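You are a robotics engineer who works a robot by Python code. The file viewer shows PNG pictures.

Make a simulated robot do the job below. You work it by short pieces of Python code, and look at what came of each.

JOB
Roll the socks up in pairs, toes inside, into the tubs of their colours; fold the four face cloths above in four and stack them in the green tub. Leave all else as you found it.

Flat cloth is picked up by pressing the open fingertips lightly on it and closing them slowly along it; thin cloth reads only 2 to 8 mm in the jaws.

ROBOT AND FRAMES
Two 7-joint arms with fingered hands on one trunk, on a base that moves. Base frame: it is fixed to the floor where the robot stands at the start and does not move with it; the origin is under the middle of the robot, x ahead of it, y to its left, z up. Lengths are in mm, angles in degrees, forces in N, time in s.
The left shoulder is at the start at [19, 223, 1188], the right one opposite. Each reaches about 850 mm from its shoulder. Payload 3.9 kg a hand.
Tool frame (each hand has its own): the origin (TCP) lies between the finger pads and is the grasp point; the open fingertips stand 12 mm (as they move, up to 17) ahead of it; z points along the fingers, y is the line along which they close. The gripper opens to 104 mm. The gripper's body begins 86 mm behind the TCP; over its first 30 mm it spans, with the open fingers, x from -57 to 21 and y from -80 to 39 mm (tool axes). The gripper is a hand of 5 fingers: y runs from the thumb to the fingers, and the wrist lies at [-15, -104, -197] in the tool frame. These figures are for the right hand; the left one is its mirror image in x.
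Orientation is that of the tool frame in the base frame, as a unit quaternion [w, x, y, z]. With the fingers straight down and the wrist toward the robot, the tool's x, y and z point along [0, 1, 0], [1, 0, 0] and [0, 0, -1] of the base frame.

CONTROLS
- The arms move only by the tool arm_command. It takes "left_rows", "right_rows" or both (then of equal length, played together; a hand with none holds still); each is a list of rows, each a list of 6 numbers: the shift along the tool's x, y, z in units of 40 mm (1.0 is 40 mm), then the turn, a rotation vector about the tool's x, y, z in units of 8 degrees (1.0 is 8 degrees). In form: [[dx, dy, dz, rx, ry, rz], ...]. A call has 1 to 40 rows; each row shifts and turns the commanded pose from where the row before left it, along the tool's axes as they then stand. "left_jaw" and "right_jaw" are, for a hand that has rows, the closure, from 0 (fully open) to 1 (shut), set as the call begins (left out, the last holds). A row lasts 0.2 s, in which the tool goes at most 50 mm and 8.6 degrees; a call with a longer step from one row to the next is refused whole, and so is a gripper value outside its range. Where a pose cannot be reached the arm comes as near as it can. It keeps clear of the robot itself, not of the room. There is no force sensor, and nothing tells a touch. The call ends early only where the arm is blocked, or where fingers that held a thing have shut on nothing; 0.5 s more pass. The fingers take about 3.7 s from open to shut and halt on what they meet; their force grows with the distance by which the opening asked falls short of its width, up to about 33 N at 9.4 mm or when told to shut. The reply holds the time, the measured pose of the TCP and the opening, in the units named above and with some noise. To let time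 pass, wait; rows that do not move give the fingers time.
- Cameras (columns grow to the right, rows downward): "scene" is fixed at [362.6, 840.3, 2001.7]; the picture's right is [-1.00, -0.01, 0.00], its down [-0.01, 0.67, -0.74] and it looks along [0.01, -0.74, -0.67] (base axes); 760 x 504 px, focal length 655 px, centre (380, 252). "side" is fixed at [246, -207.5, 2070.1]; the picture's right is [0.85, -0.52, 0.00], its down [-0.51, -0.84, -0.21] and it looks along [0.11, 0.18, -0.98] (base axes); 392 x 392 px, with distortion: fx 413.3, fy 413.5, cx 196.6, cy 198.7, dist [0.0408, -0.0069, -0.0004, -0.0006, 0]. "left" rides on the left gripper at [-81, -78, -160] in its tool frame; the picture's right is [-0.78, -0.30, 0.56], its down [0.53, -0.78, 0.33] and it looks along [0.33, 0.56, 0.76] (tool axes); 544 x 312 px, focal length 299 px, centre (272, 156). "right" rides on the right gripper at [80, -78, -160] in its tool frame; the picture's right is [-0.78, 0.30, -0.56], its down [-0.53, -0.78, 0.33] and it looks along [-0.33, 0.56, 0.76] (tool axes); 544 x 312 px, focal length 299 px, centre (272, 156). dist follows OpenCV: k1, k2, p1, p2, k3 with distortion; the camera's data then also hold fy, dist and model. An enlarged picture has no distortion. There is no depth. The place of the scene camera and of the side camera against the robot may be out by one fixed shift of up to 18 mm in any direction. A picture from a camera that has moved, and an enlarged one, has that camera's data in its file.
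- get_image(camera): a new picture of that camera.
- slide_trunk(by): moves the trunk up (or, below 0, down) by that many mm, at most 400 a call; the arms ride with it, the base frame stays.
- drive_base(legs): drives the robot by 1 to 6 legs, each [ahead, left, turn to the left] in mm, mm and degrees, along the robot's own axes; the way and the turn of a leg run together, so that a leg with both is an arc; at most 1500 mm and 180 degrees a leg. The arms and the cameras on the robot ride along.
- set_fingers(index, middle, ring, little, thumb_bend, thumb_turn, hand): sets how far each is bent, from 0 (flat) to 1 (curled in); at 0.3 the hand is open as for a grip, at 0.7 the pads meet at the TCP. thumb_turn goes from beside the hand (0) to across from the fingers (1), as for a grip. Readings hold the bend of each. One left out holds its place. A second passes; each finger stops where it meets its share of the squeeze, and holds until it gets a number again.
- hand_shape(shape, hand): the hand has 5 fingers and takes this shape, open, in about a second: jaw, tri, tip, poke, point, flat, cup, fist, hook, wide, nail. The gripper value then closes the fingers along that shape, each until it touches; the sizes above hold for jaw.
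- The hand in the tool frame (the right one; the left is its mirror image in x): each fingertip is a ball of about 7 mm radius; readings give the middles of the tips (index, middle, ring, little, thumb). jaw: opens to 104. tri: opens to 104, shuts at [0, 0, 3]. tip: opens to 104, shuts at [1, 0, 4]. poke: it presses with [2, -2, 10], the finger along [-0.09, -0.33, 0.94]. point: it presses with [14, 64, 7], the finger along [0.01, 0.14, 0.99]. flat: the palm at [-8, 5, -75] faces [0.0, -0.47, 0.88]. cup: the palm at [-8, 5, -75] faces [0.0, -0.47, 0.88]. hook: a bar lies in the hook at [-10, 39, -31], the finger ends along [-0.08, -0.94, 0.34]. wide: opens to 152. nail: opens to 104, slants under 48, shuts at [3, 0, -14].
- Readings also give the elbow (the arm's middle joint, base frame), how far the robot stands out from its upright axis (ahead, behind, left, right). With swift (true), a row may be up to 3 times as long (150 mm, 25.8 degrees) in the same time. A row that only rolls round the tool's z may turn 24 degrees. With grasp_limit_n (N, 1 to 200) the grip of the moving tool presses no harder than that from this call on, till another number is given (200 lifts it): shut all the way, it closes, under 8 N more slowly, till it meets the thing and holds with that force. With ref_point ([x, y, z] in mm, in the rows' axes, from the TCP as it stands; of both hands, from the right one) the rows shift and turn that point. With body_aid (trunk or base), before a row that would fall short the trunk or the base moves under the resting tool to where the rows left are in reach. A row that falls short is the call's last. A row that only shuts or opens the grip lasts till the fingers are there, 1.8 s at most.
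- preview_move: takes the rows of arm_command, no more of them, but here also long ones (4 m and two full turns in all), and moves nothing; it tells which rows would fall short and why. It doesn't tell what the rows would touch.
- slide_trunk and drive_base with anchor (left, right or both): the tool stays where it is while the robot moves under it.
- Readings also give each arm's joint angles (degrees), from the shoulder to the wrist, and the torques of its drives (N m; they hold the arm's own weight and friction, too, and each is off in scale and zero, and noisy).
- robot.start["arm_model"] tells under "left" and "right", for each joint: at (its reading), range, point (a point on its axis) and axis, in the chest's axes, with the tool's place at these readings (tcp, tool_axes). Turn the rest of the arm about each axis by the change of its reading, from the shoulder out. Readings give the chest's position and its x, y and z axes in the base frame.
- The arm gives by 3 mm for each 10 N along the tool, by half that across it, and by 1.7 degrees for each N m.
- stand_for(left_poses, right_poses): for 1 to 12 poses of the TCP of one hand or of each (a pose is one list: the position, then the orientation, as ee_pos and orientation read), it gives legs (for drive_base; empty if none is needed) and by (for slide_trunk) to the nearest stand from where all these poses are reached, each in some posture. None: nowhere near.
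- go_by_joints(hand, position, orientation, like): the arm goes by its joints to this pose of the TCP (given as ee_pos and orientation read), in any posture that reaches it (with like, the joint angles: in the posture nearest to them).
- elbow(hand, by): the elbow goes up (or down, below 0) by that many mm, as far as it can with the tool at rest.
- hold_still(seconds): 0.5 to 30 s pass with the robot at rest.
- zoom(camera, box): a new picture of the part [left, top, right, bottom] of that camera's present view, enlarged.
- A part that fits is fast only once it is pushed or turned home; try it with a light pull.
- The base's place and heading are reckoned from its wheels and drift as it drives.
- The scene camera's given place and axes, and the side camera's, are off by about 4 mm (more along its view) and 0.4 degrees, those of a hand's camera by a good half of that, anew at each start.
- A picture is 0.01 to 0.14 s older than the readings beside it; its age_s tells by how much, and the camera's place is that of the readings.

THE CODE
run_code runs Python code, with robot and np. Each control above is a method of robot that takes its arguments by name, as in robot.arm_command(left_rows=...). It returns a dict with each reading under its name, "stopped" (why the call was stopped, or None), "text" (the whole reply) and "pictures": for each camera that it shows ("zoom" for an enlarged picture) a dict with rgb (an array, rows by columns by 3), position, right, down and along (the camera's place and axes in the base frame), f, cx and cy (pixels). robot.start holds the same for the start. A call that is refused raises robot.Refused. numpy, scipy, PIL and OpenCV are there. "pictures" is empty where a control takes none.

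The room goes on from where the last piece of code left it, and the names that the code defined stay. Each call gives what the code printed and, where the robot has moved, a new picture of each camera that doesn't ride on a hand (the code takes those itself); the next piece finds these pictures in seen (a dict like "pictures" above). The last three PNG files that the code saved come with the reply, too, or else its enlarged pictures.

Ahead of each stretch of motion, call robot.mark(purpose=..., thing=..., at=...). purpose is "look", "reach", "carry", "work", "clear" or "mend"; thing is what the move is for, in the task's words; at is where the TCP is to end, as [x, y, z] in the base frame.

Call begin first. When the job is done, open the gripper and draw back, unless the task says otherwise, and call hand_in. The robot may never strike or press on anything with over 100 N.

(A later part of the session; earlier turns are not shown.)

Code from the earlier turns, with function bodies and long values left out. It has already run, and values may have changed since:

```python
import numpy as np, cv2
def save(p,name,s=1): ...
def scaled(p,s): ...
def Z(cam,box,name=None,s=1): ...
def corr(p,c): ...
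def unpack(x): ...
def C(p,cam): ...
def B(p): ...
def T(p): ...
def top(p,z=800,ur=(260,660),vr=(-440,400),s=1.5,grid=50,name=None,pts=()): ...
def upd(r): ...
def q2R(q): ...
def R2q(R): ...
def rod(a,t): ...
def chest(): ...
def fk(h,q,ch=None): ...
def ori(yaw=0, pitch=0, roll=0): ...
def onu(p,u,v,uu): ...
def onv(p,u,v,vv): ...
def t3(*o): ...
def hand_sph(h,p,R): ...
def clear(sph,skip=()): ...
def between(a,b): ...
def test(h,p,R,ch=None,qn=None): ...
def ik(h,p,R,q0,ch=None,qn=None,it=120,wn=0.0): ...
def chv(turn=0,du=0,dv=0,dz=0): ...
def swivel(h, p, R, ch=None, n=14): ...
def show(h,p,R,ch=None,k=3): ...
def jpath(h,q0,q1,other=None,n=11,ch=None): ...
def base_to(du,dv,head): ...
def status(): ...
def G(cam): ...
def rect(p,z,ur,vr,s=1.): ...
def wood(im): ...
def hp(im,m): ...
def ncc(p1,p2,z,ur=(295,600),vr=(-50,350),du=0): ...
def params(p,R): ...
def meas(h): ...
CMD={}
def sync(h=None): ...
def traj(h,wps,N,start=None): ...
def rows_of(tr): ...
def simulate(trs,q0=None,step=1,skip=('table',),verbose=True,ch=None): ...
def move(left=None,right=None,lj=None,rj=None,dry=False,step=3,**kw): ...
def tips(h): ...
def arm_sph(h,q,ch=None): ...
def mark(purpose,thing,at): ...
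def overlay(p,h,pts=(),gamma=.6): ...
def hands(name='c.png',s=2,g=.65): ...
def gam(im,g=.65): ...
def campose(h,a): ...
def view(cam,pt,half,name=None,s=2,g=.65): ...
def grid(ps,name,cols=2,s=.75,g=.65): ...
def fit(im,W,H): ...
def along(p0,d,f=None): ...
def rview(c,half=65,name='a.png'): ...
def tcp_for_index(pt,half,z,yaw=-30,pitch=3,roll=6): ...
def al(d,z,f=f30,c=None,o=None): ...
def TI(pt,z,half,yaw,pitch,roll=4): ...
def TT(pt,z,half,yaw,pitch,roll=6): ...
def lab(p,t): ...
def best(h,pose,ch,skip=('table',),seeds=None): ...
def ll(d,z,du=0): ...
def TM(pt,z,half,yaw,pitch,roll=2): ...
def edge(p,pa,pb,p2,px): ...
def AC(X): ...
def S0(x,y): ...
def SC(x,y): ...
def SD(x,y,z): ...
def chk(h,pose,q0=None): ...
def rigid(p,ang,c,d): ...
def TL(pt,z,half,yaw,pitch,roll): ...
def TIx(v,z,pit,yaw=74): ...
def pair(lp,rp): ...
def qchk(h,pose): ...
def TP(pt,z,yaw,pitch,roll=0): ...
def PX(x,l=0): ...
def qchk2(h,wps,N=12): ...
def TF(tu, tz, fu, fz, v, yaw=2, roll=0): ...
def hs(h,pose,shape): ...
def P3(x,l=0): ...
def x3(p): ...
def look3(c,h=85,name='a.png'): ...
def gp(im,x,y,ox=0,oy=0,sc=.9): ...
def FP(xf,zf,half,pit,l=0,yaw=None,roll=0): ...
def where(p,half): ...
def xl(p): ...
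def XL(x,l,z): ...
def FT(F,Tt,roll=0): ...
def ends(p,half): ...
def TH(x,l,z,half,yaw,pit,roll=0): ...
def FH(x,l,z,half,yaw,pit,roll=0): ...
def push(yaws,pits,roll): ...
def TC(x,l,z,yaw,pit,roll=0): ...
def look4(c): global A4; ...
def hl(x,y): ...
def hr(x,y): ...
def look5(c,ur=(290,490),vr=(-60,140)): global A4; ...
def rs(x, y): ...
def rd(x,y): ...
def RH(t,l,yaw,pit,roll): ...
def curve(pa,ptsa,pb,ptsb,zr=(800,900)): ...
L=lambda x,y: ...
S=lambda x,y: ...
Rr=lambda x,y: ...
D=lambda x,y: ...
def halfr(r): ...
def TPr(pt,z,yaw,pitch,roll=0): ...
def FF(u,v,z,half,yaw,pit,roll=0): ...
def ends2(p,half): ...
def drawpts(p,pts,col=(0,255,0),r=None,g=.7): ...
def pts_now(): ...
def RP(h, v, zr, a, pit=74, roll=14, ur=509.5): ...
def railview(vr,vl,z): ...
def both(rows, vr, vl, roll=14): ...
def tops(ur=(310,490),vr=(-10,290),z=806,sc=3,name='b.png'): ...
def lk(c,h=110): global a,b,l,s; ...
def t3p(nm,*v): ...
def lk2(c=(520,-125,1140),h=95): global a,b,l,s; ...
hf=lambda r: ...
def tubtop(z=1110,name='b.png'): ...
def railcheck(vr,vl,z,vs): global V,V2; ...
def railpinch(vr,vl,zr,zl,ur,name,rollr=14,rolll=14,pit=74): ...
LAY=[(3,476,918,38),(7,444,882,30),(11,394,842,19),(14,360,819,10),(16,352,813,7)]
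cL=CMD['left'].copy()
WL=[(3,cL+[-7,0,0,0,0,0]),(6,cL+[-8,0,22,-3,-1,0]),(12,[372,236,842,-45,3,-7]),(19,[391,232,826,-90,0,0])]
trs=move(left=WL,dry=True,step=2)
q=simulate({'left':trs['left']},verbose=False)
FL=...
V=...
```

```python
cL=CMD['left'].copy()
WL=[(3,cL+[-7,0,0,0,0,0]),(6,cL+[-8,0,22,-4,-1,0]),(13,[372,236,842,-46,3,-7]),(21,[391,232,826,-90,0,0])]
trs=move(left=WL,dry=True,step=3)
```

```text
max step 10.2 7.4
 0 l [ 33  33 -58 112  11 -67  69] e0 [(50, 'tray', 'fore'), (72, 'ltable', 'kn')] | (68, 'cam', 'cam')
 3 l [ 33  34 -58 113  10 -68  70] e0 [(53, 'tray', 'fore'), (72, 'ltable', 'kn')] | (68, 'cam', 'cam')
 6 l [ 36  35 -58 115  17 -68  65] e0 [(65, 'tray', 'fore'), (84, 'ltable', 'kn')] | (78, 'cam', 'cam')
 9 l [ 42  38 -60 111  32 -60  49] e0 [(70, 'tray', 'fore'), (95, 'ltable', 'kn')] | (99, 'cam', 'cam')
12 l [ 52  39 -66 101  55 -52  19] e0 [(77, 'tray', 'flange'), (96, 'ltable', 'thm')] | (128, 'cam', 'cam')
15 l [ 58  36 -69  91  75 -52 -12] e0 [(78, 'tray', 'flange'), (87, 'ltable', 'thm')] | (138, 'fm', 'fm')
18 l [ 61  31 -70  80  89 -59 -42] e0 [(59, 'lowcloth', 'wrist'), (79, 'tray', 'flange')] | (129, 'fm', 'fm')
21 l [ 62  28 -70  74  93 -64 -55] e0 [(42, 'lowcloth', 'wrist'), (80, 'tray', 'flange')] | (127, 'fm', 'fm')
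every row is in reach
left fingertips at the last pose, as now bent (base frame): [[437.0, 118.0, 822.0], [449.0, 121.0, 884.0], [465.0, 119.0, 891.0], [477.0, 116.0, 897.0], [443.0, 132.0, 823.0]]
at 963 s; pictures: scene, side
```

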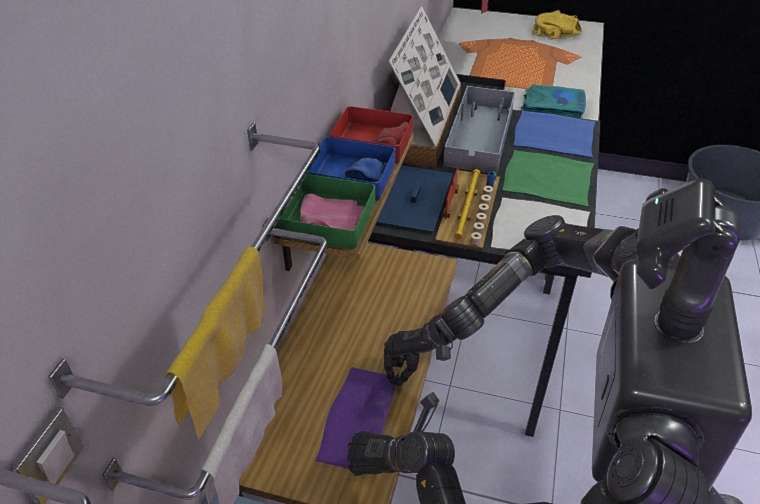

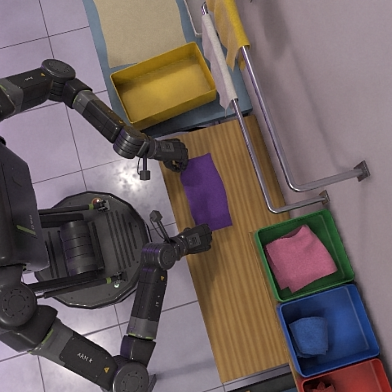

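```python
mark('reach','purple face cloth',[391,232,812])
r=move(left=WL,lj=0.71)
print(np.round(tips('left')[[0,4]],1))
print(tops())
V=[view('scene',(400,230,810),90,s=1),view('side',(400,220,810),110,s=1),view('left',(400,230,810),80,s=1),view('right',(400,130,810),160,s=1)]
grid(V,'a.png',cols=2,s=.9)
```

```text
left at [ 3.912e+02  2.337e+02  8.259e+02 -9.010e+01 -0.000e+00  1.000e-01] off [ 0.2  1.7 -0.1 -0.1 -0.   0.1] gap 29.3 elb [ 168.  526. 1042.]
[[391.6 212.6 821.9]
 [391.1 256.6 823. ]]
(540, 1800, 3)
at 968 s; pictures: scene, side, b.png, a.png
```

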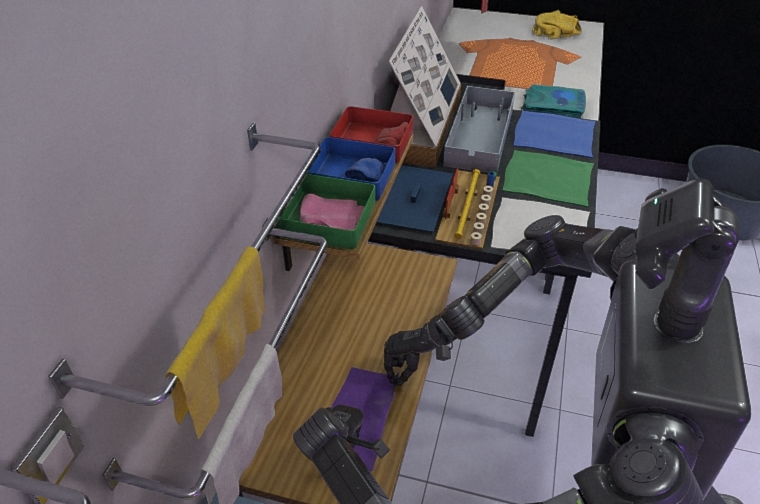

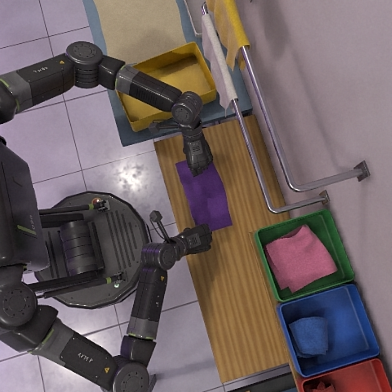

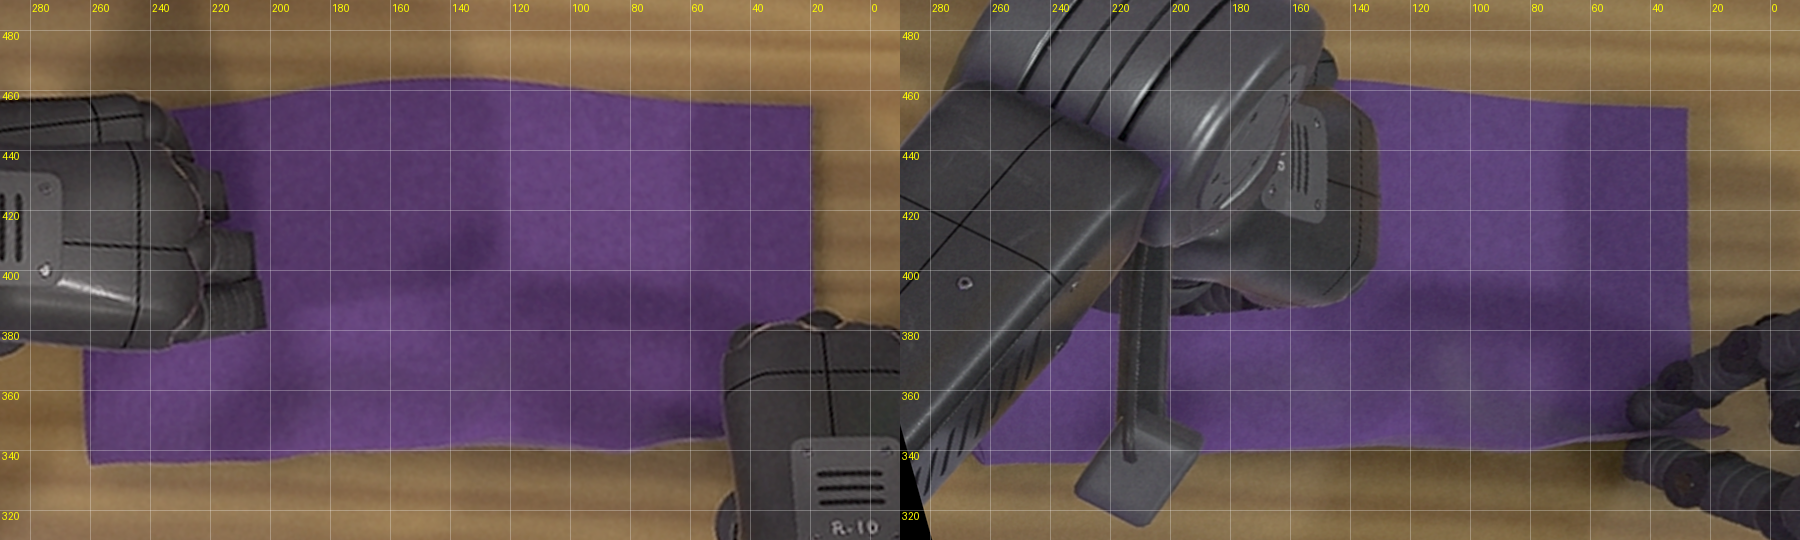

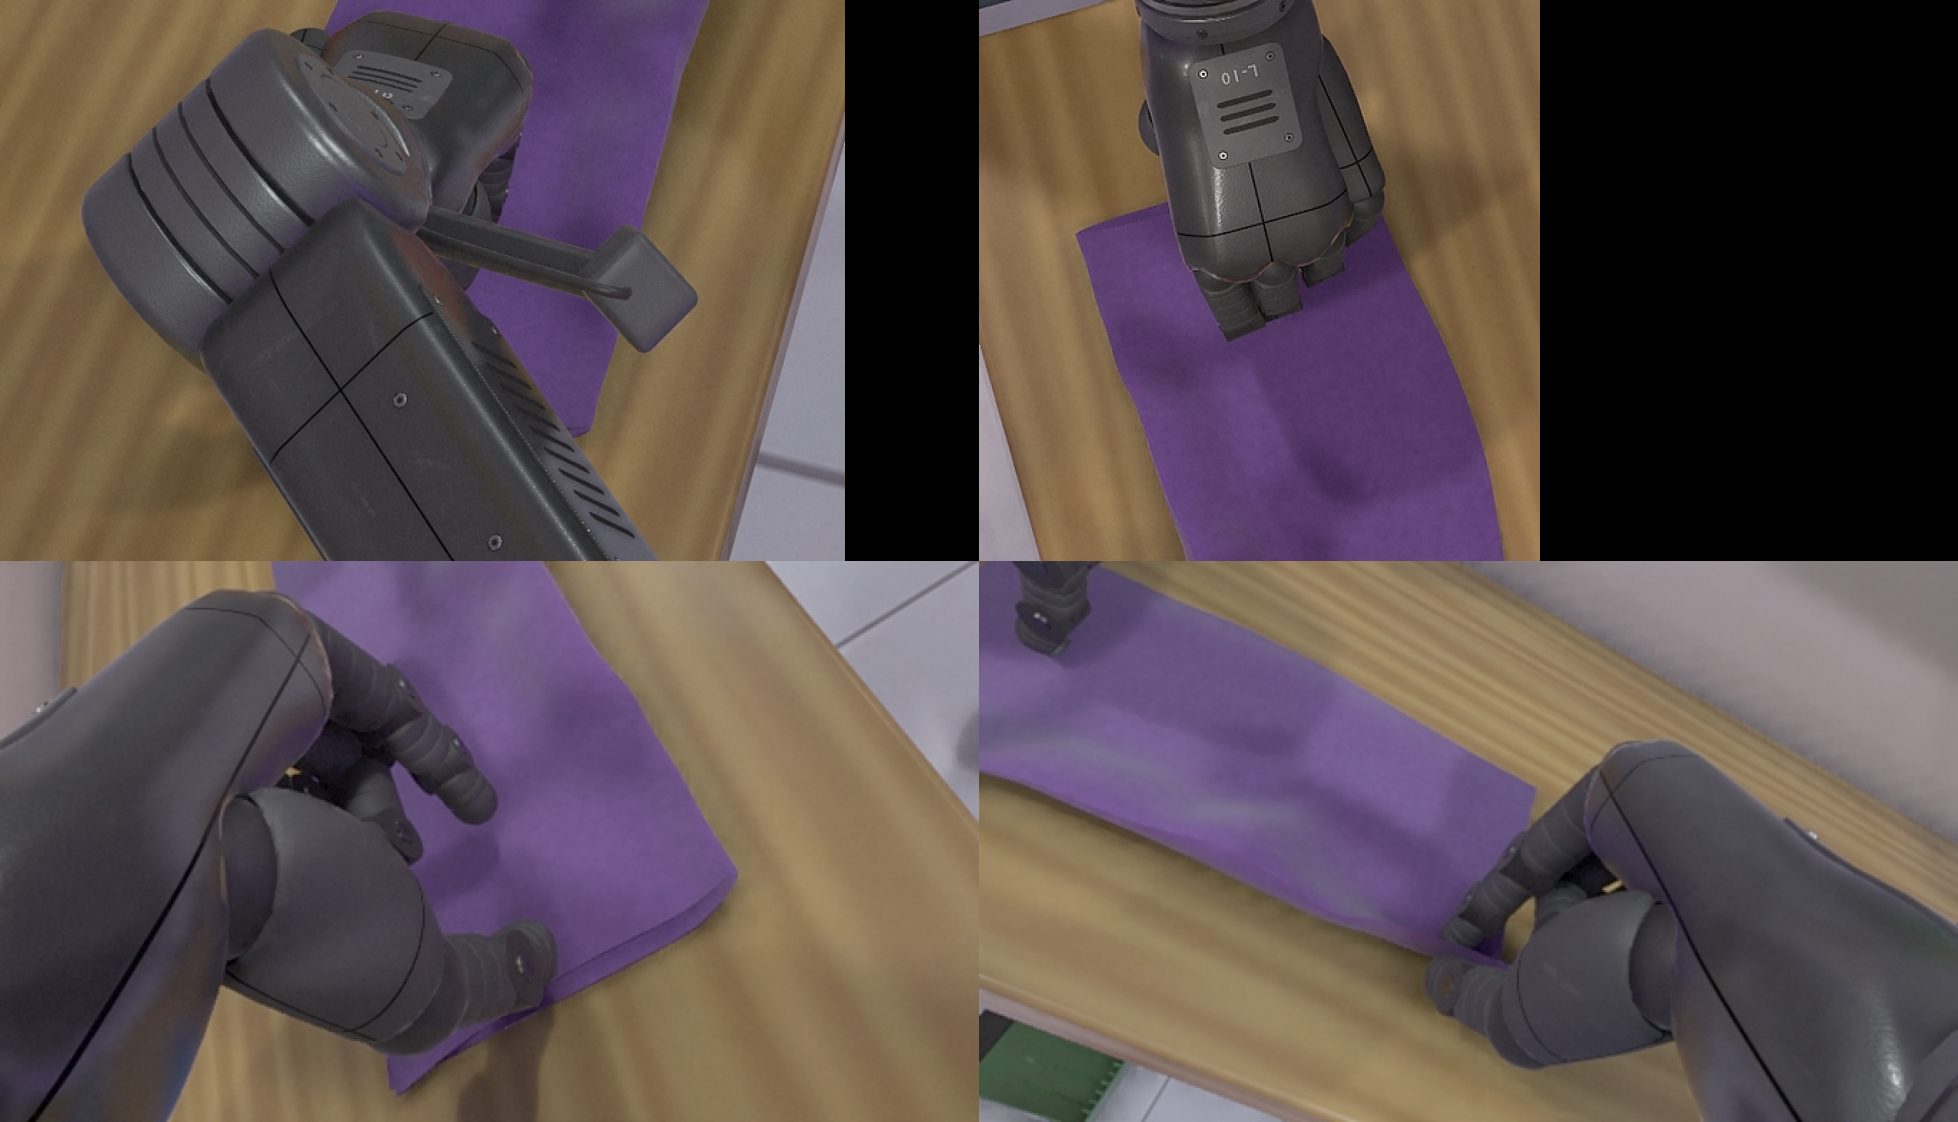

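```python
r=move(left=[(4,[394,230,811.3,-90,0,0])])
print(np.round(tips('left')[[0,4]],1))
mark('work','purple face cloth',[394,216,811.5])
r=move(left=[(1,[394,229.5,811.3,-90,0,0]),(8,[394,217,811.5,-90,0,0]),(10,[394,216,811.8,-90,0,0])],lj=1,grasp_limit_n=7)
print(np.round(tips('left')[[0,4]],1))
V=[view('scene',(400,230,810),90,s=1),view('side',(400,220,810),110,s=1),view('left',(400,230,810),80,s=1),view('right',(400,200,810),90,s=1)]
grid(V,'a.png',cols=2,s=.9)
```

```text
left at [ 3.948e+02  2.319e+02  8.136e+02 -8.980e+01 -1.000e-01  2.000e-01] off [ 0.8  1.9  2.3  0.2 -0.1  0.2] gap 30.7 elb [ 168.  520. 1037.]
[[395.3 210.8 809.5]
 [394.6 255.8 810.1]]
left at [ 3.953e+02  2.180e+02  8.139e+02 -8.990e+01 -0.000e+00  2.000e-01] off [ 1.3  2.   2.1  0.1 -0.   0.2] gap 0.0 elb [ 172.  511. 1036.]
[[393.5 214.7 809.4]
 [395.3 229.6 810.2]]
at 973 s; pictures: scene, side, a.png
```

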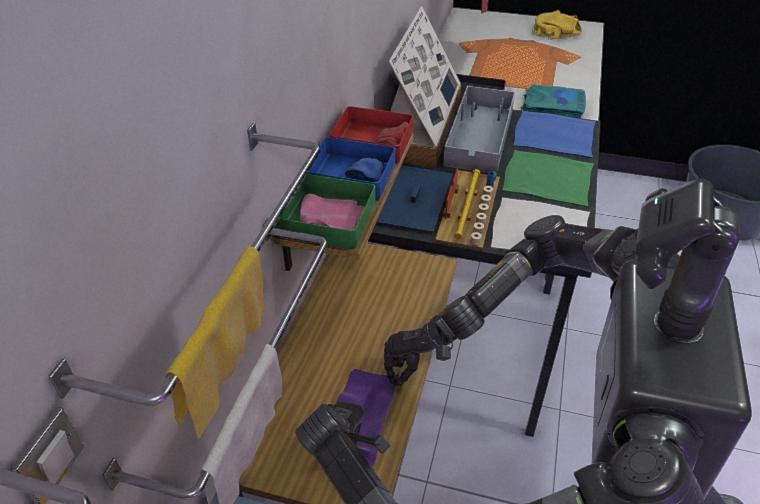

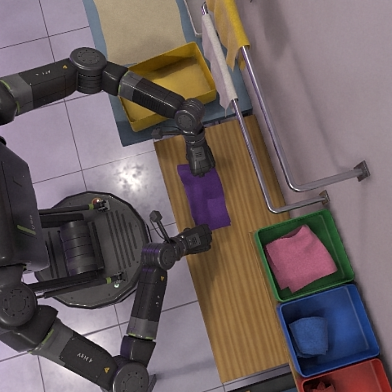

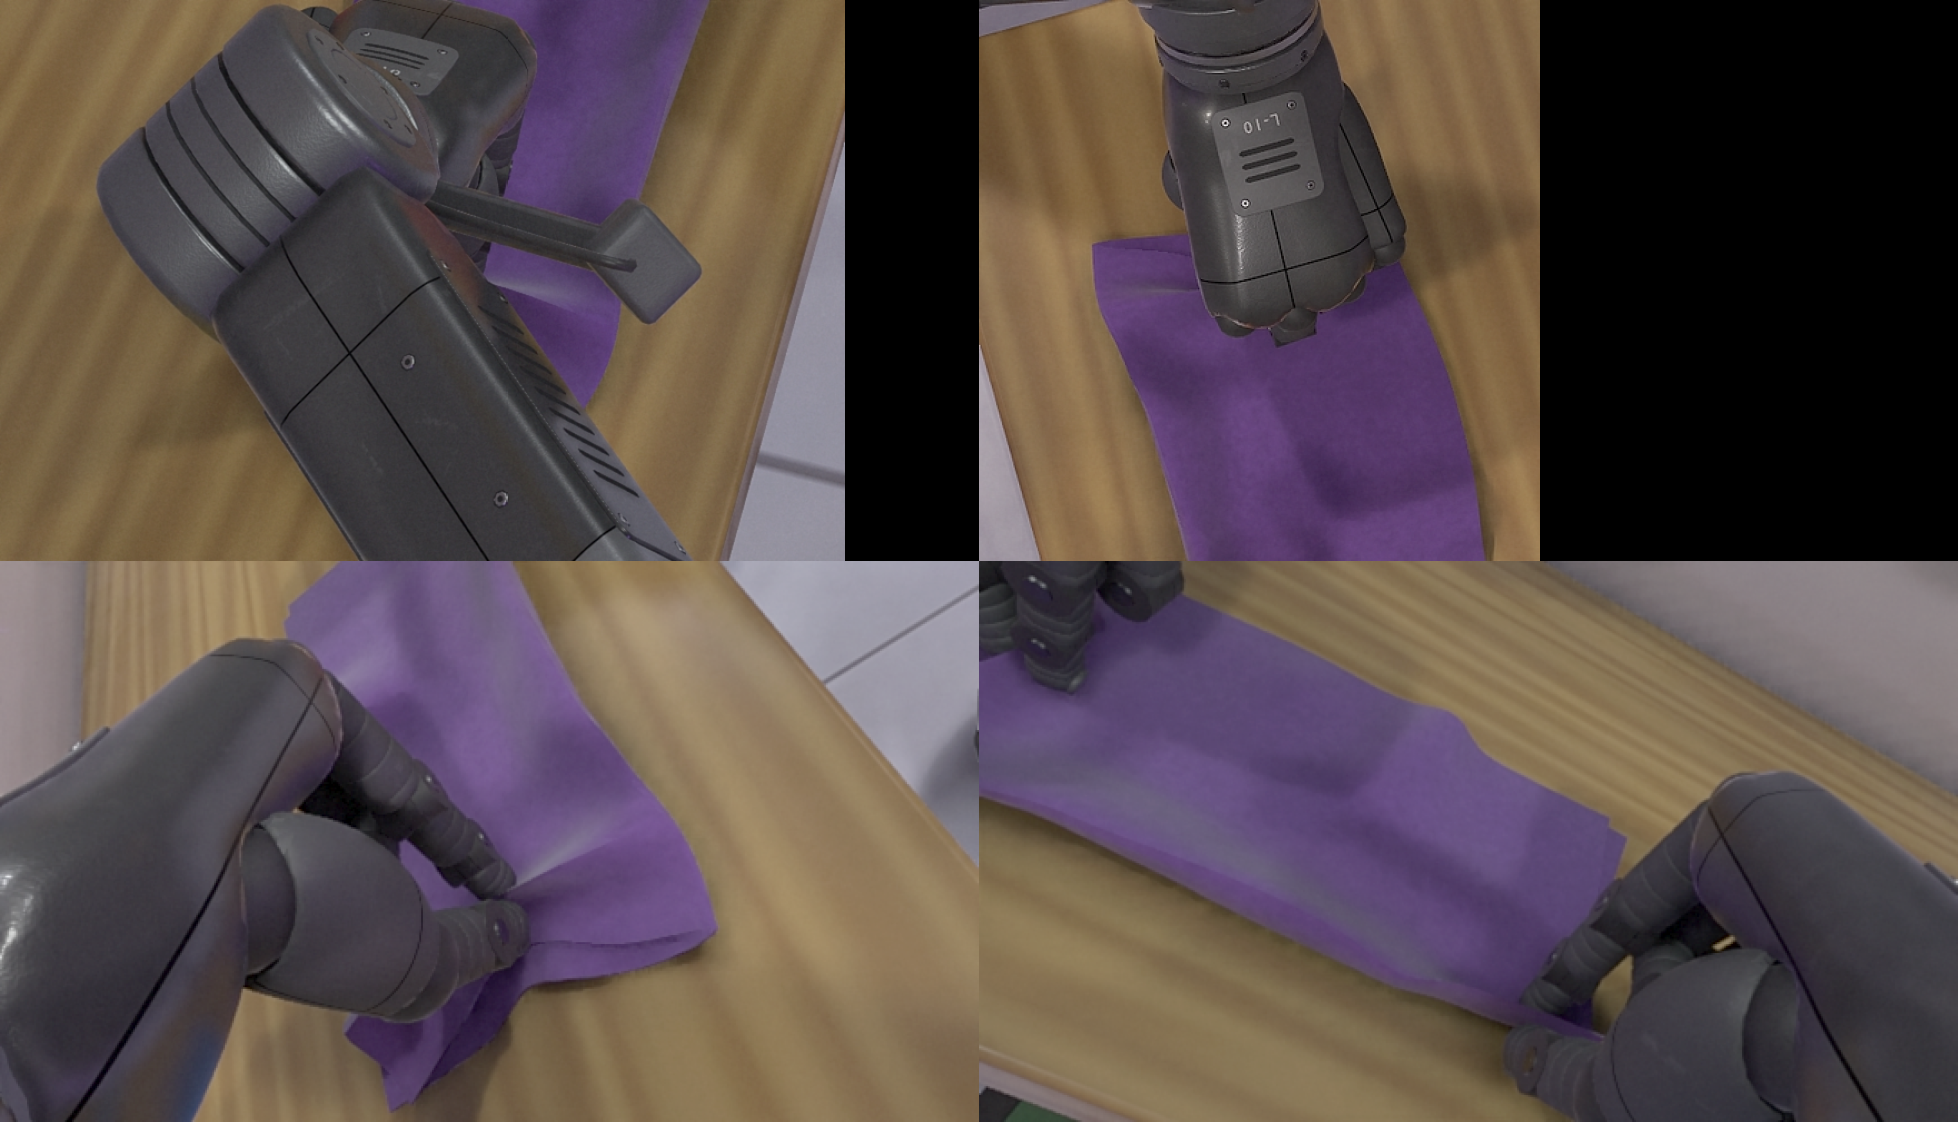

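```python
V=[view('left',(395,225,810),35,s=1),view('right',(395,215,810),55,s=1)]
grid(V,'a.png',cols=2,s=.9)
print(tops())
```

```text
(540, 1800, 3)
at 973 s; pictures: a.png, b.png
```

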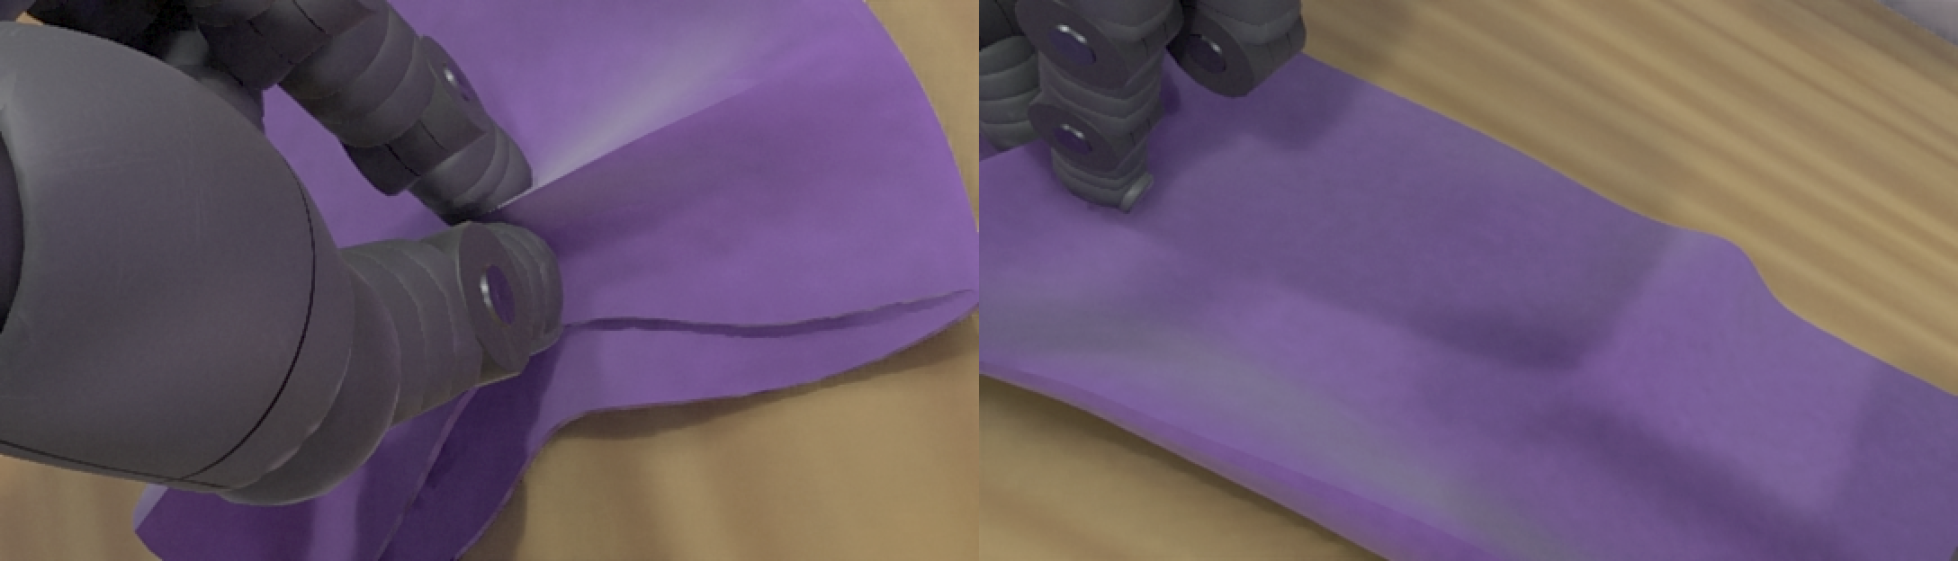

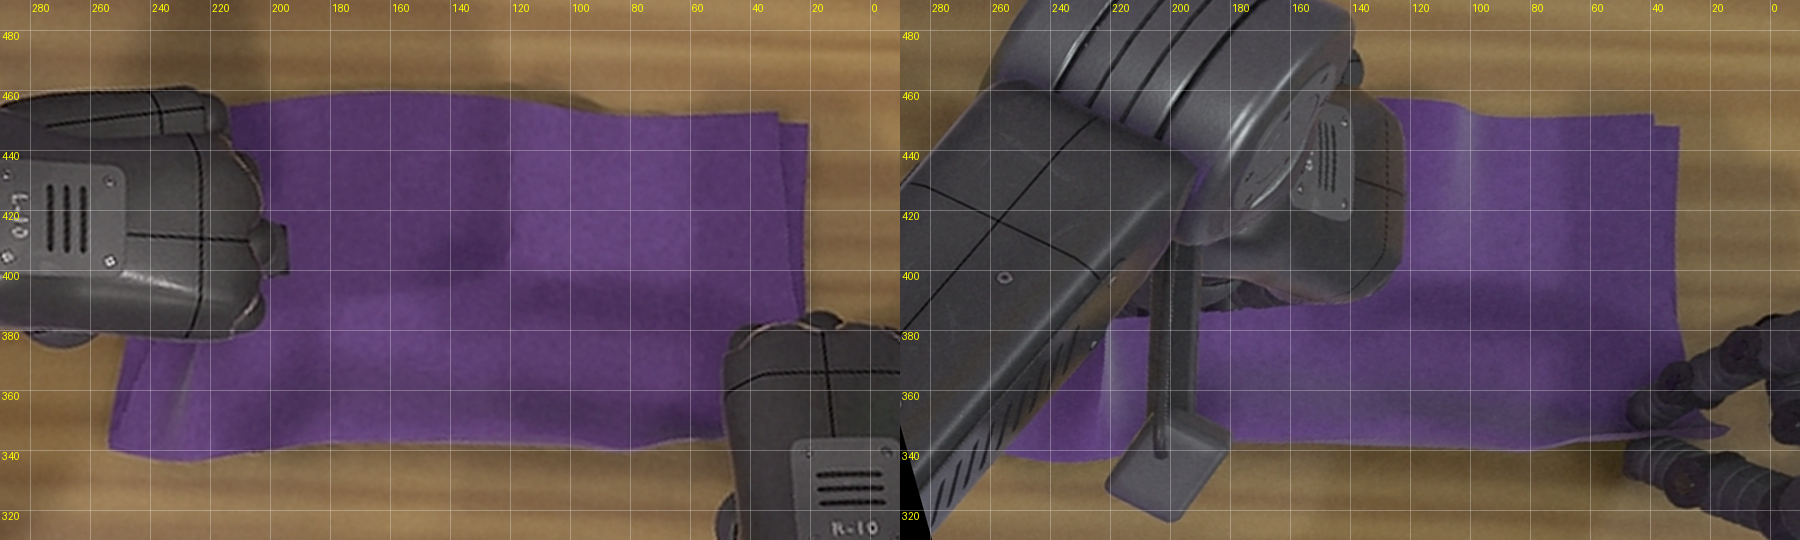

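```python
mark('work','purple face cloth',[394,76,817])
r=move(left=[(3,[394,207,838,-90,0,0]),(7,[394,176,860,-90,-2,0])])
V=[view('scene',(400,190,830),110,s=1),view('side',(400,170,820),140,s=1),view('left',(395,190,830),90,s=1),view('right',(400,160,830),110,s=1)]
grid(V,'a.png',cols=2,s=.9)
```

```text
left at [394.2 177.3 860.1 -90.   -1.8  -0. ] off [ 0.2  1.3  0.1  0.   0.2 -0. ] gap 0.0 elb [ 193.  489. 1060.]
at 975 s; pictures: scene, side, a.png
```

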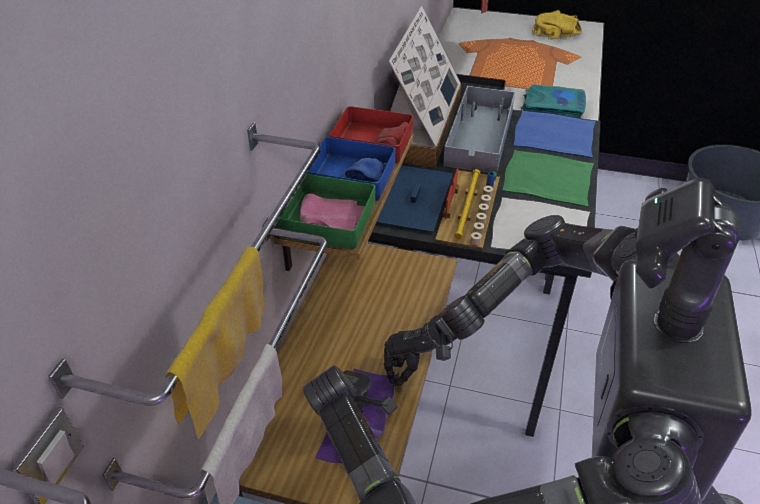

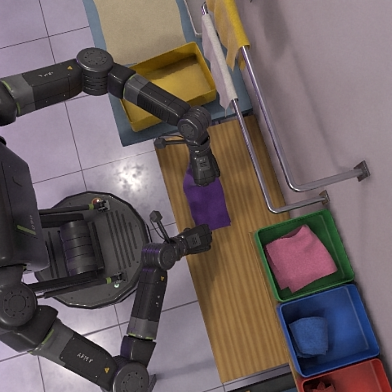

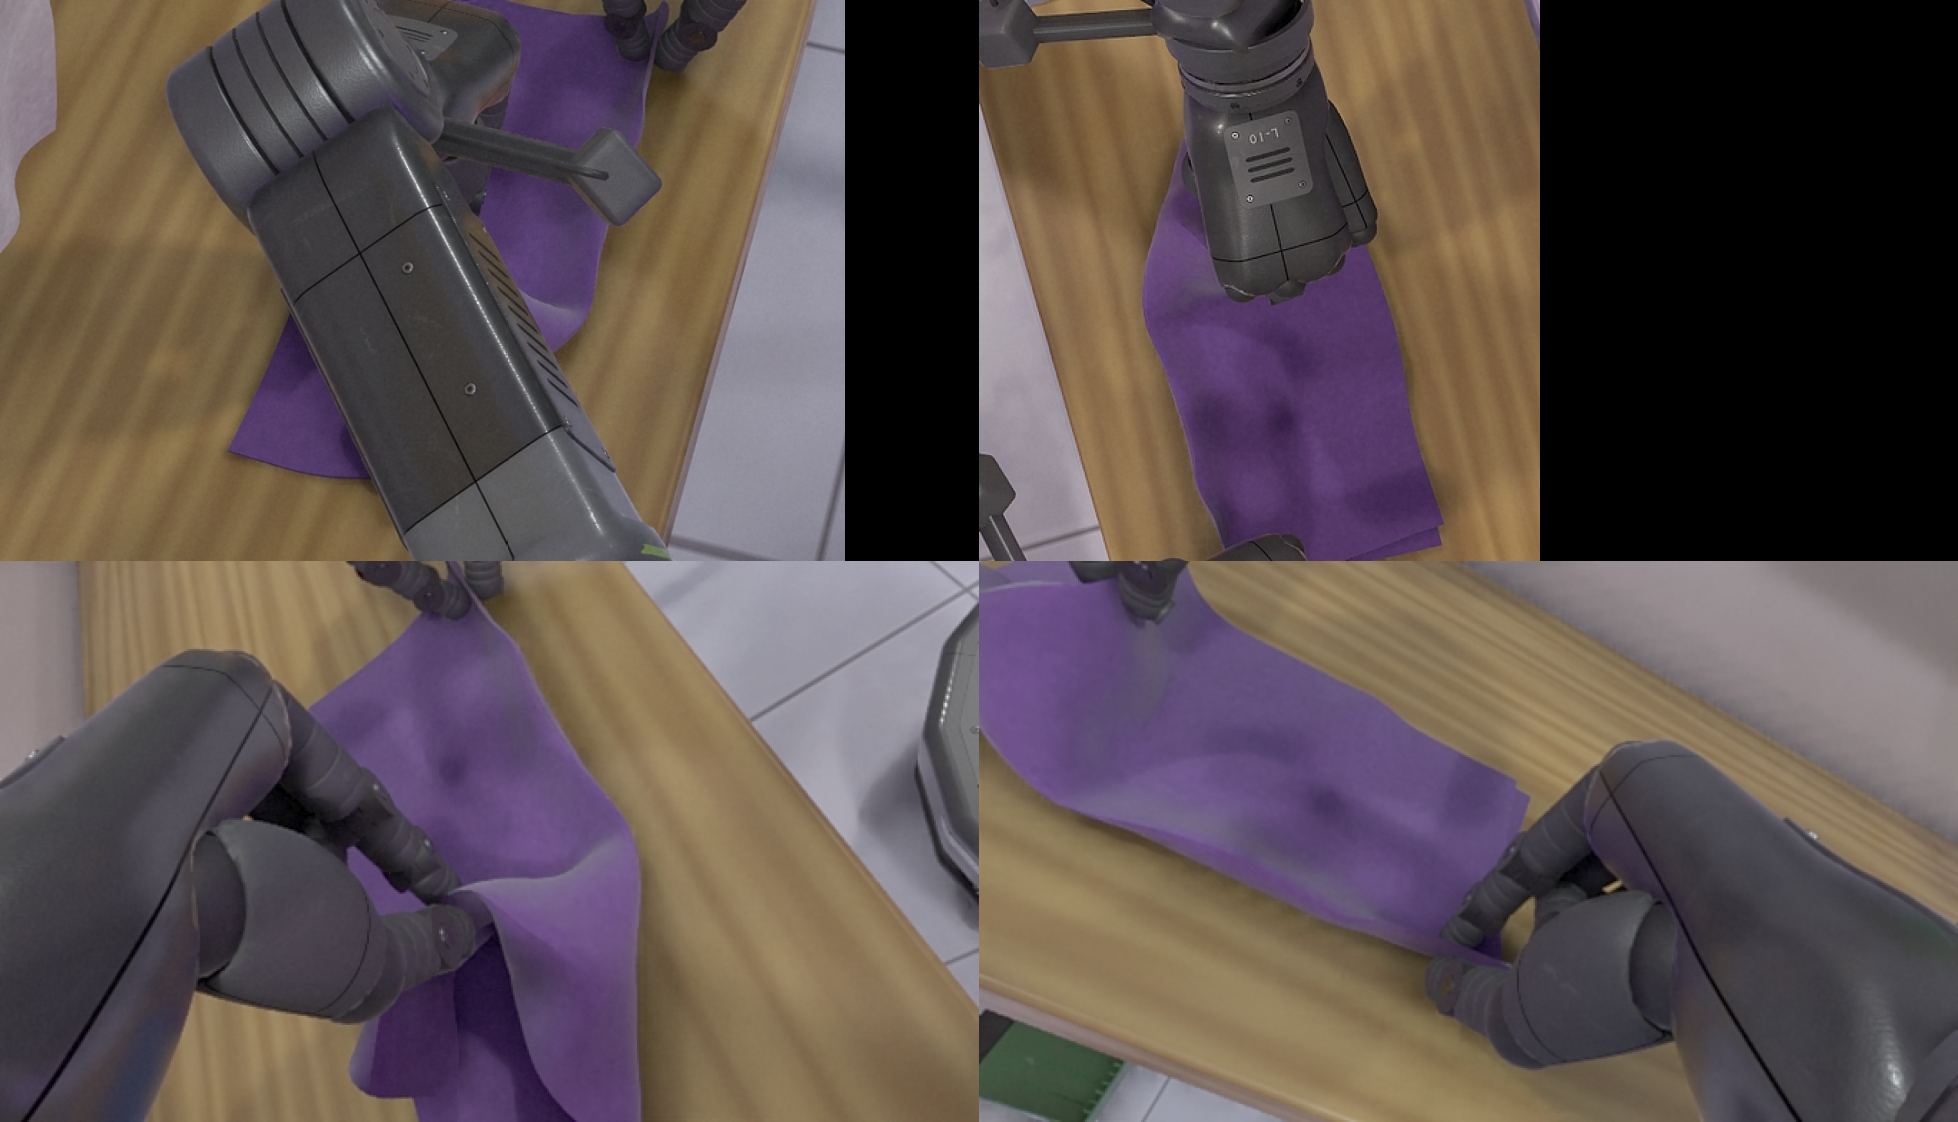

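```python
mark('mend','purple face cloth',[394,230,820])
r=move(left=[(4,[394,206,840,-90,0,0]),(8,[394,218,814,-90,0,0])])
r=move(left=[(5,[394,230,814,-90,0,0]),(9,[394,230,824,-90,0,0])],lj=0.54)
print(np.round(tips('left')[[0,4]],1))
print(tops())
V=[view('scene',(400,230,810),90,s=1),view('side',(400,220,810),110,s=1),view('left',(400,230,810),80,s=1),view('right',(400,130,810),160,s=1)]
grid(V,'a.png',cols=2,s=.9)
```

```text
left at [ 3.945e+02  2.197e+02  8.144e+02 -9.000e+01  0.000e+00 -1.000e-01] off [ 0.5  1.7  0.4  0.   0.  -0.1] gap 0.0 elb [ 171.  511. 1037.]
left at [ 3.950e+02  2.319e+02  8.238e+02 -9.000e+01 -1.000e-01 -0.000e+00] off [ 1.   1.9 -0.2  0.  -0.1 -0. ] gap 48.0 elb [ 170.  522. 1044.]
[[395.5 201.1 818.9]
 [395.4 264.  821.1]]
(540, 1800, 3)
at 979 s; pictures: scene, side, b.png, a.png
```

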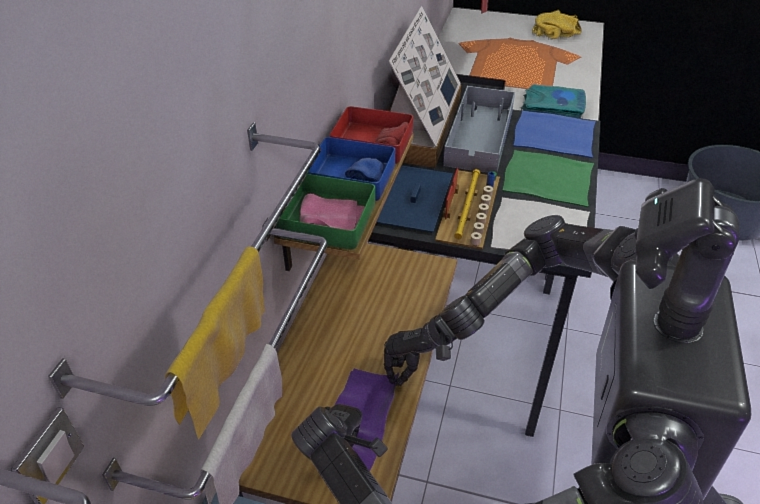

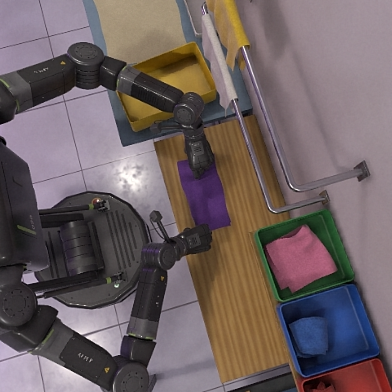

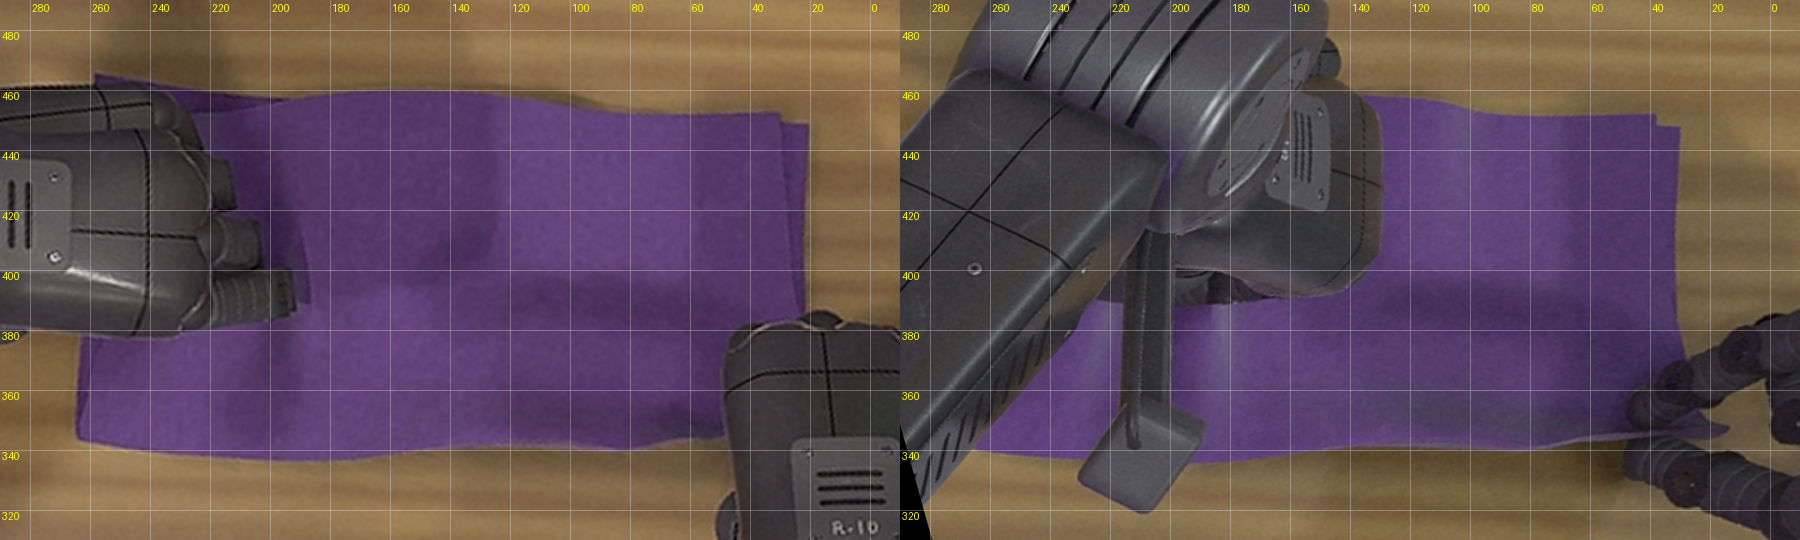

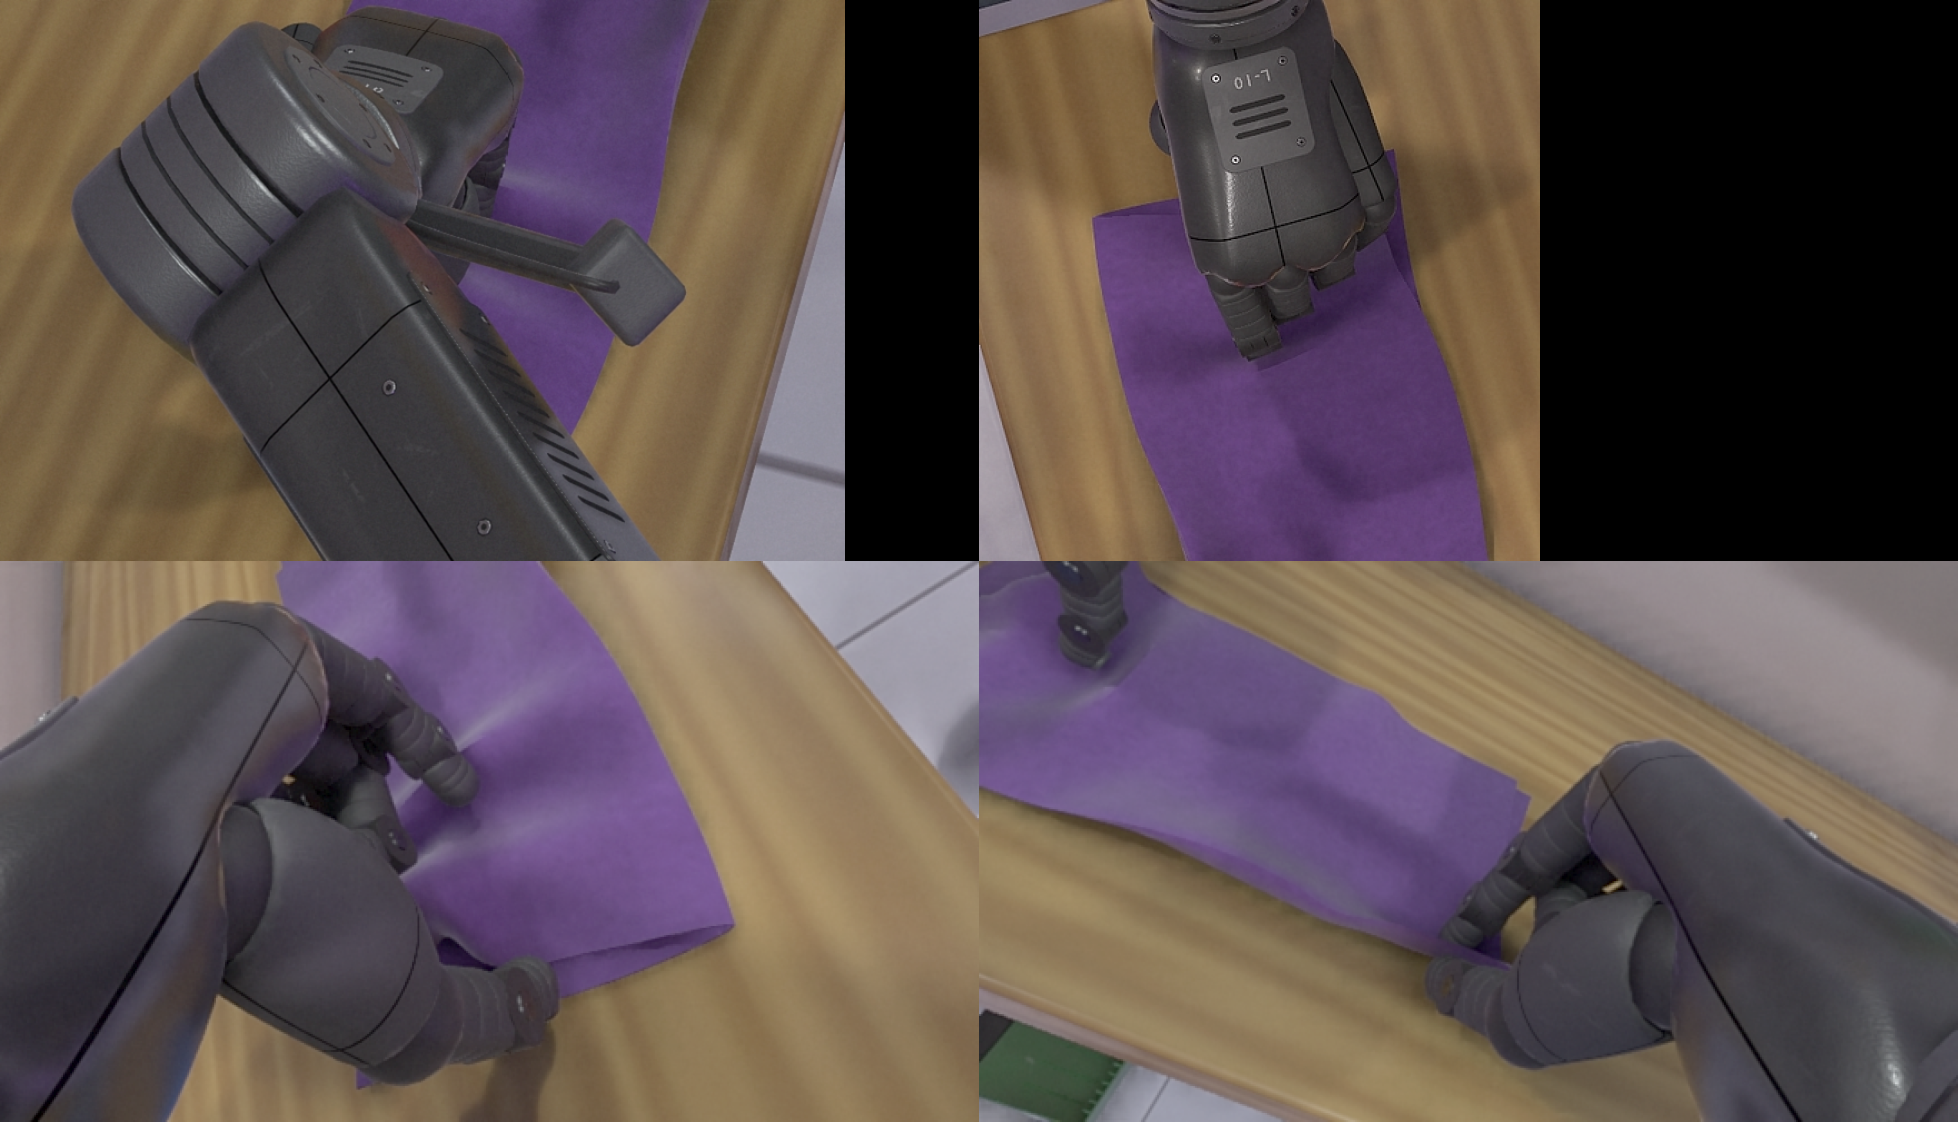

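```python
p=view('left',(395,235,805),60,s=1)
i1=top(p,z=804,ur=(330,460),vr=(170,290),s=7,grid=10)
save(np.hstack([cv2.resize(gam(p['rgb'],.65),(1100,632)),cv2.resize(np.array(i1),(583,632))]),'a.png');save(np.array(i1),'b.png')
```

```text
at 979 s; pictures: a.png, b.png
```

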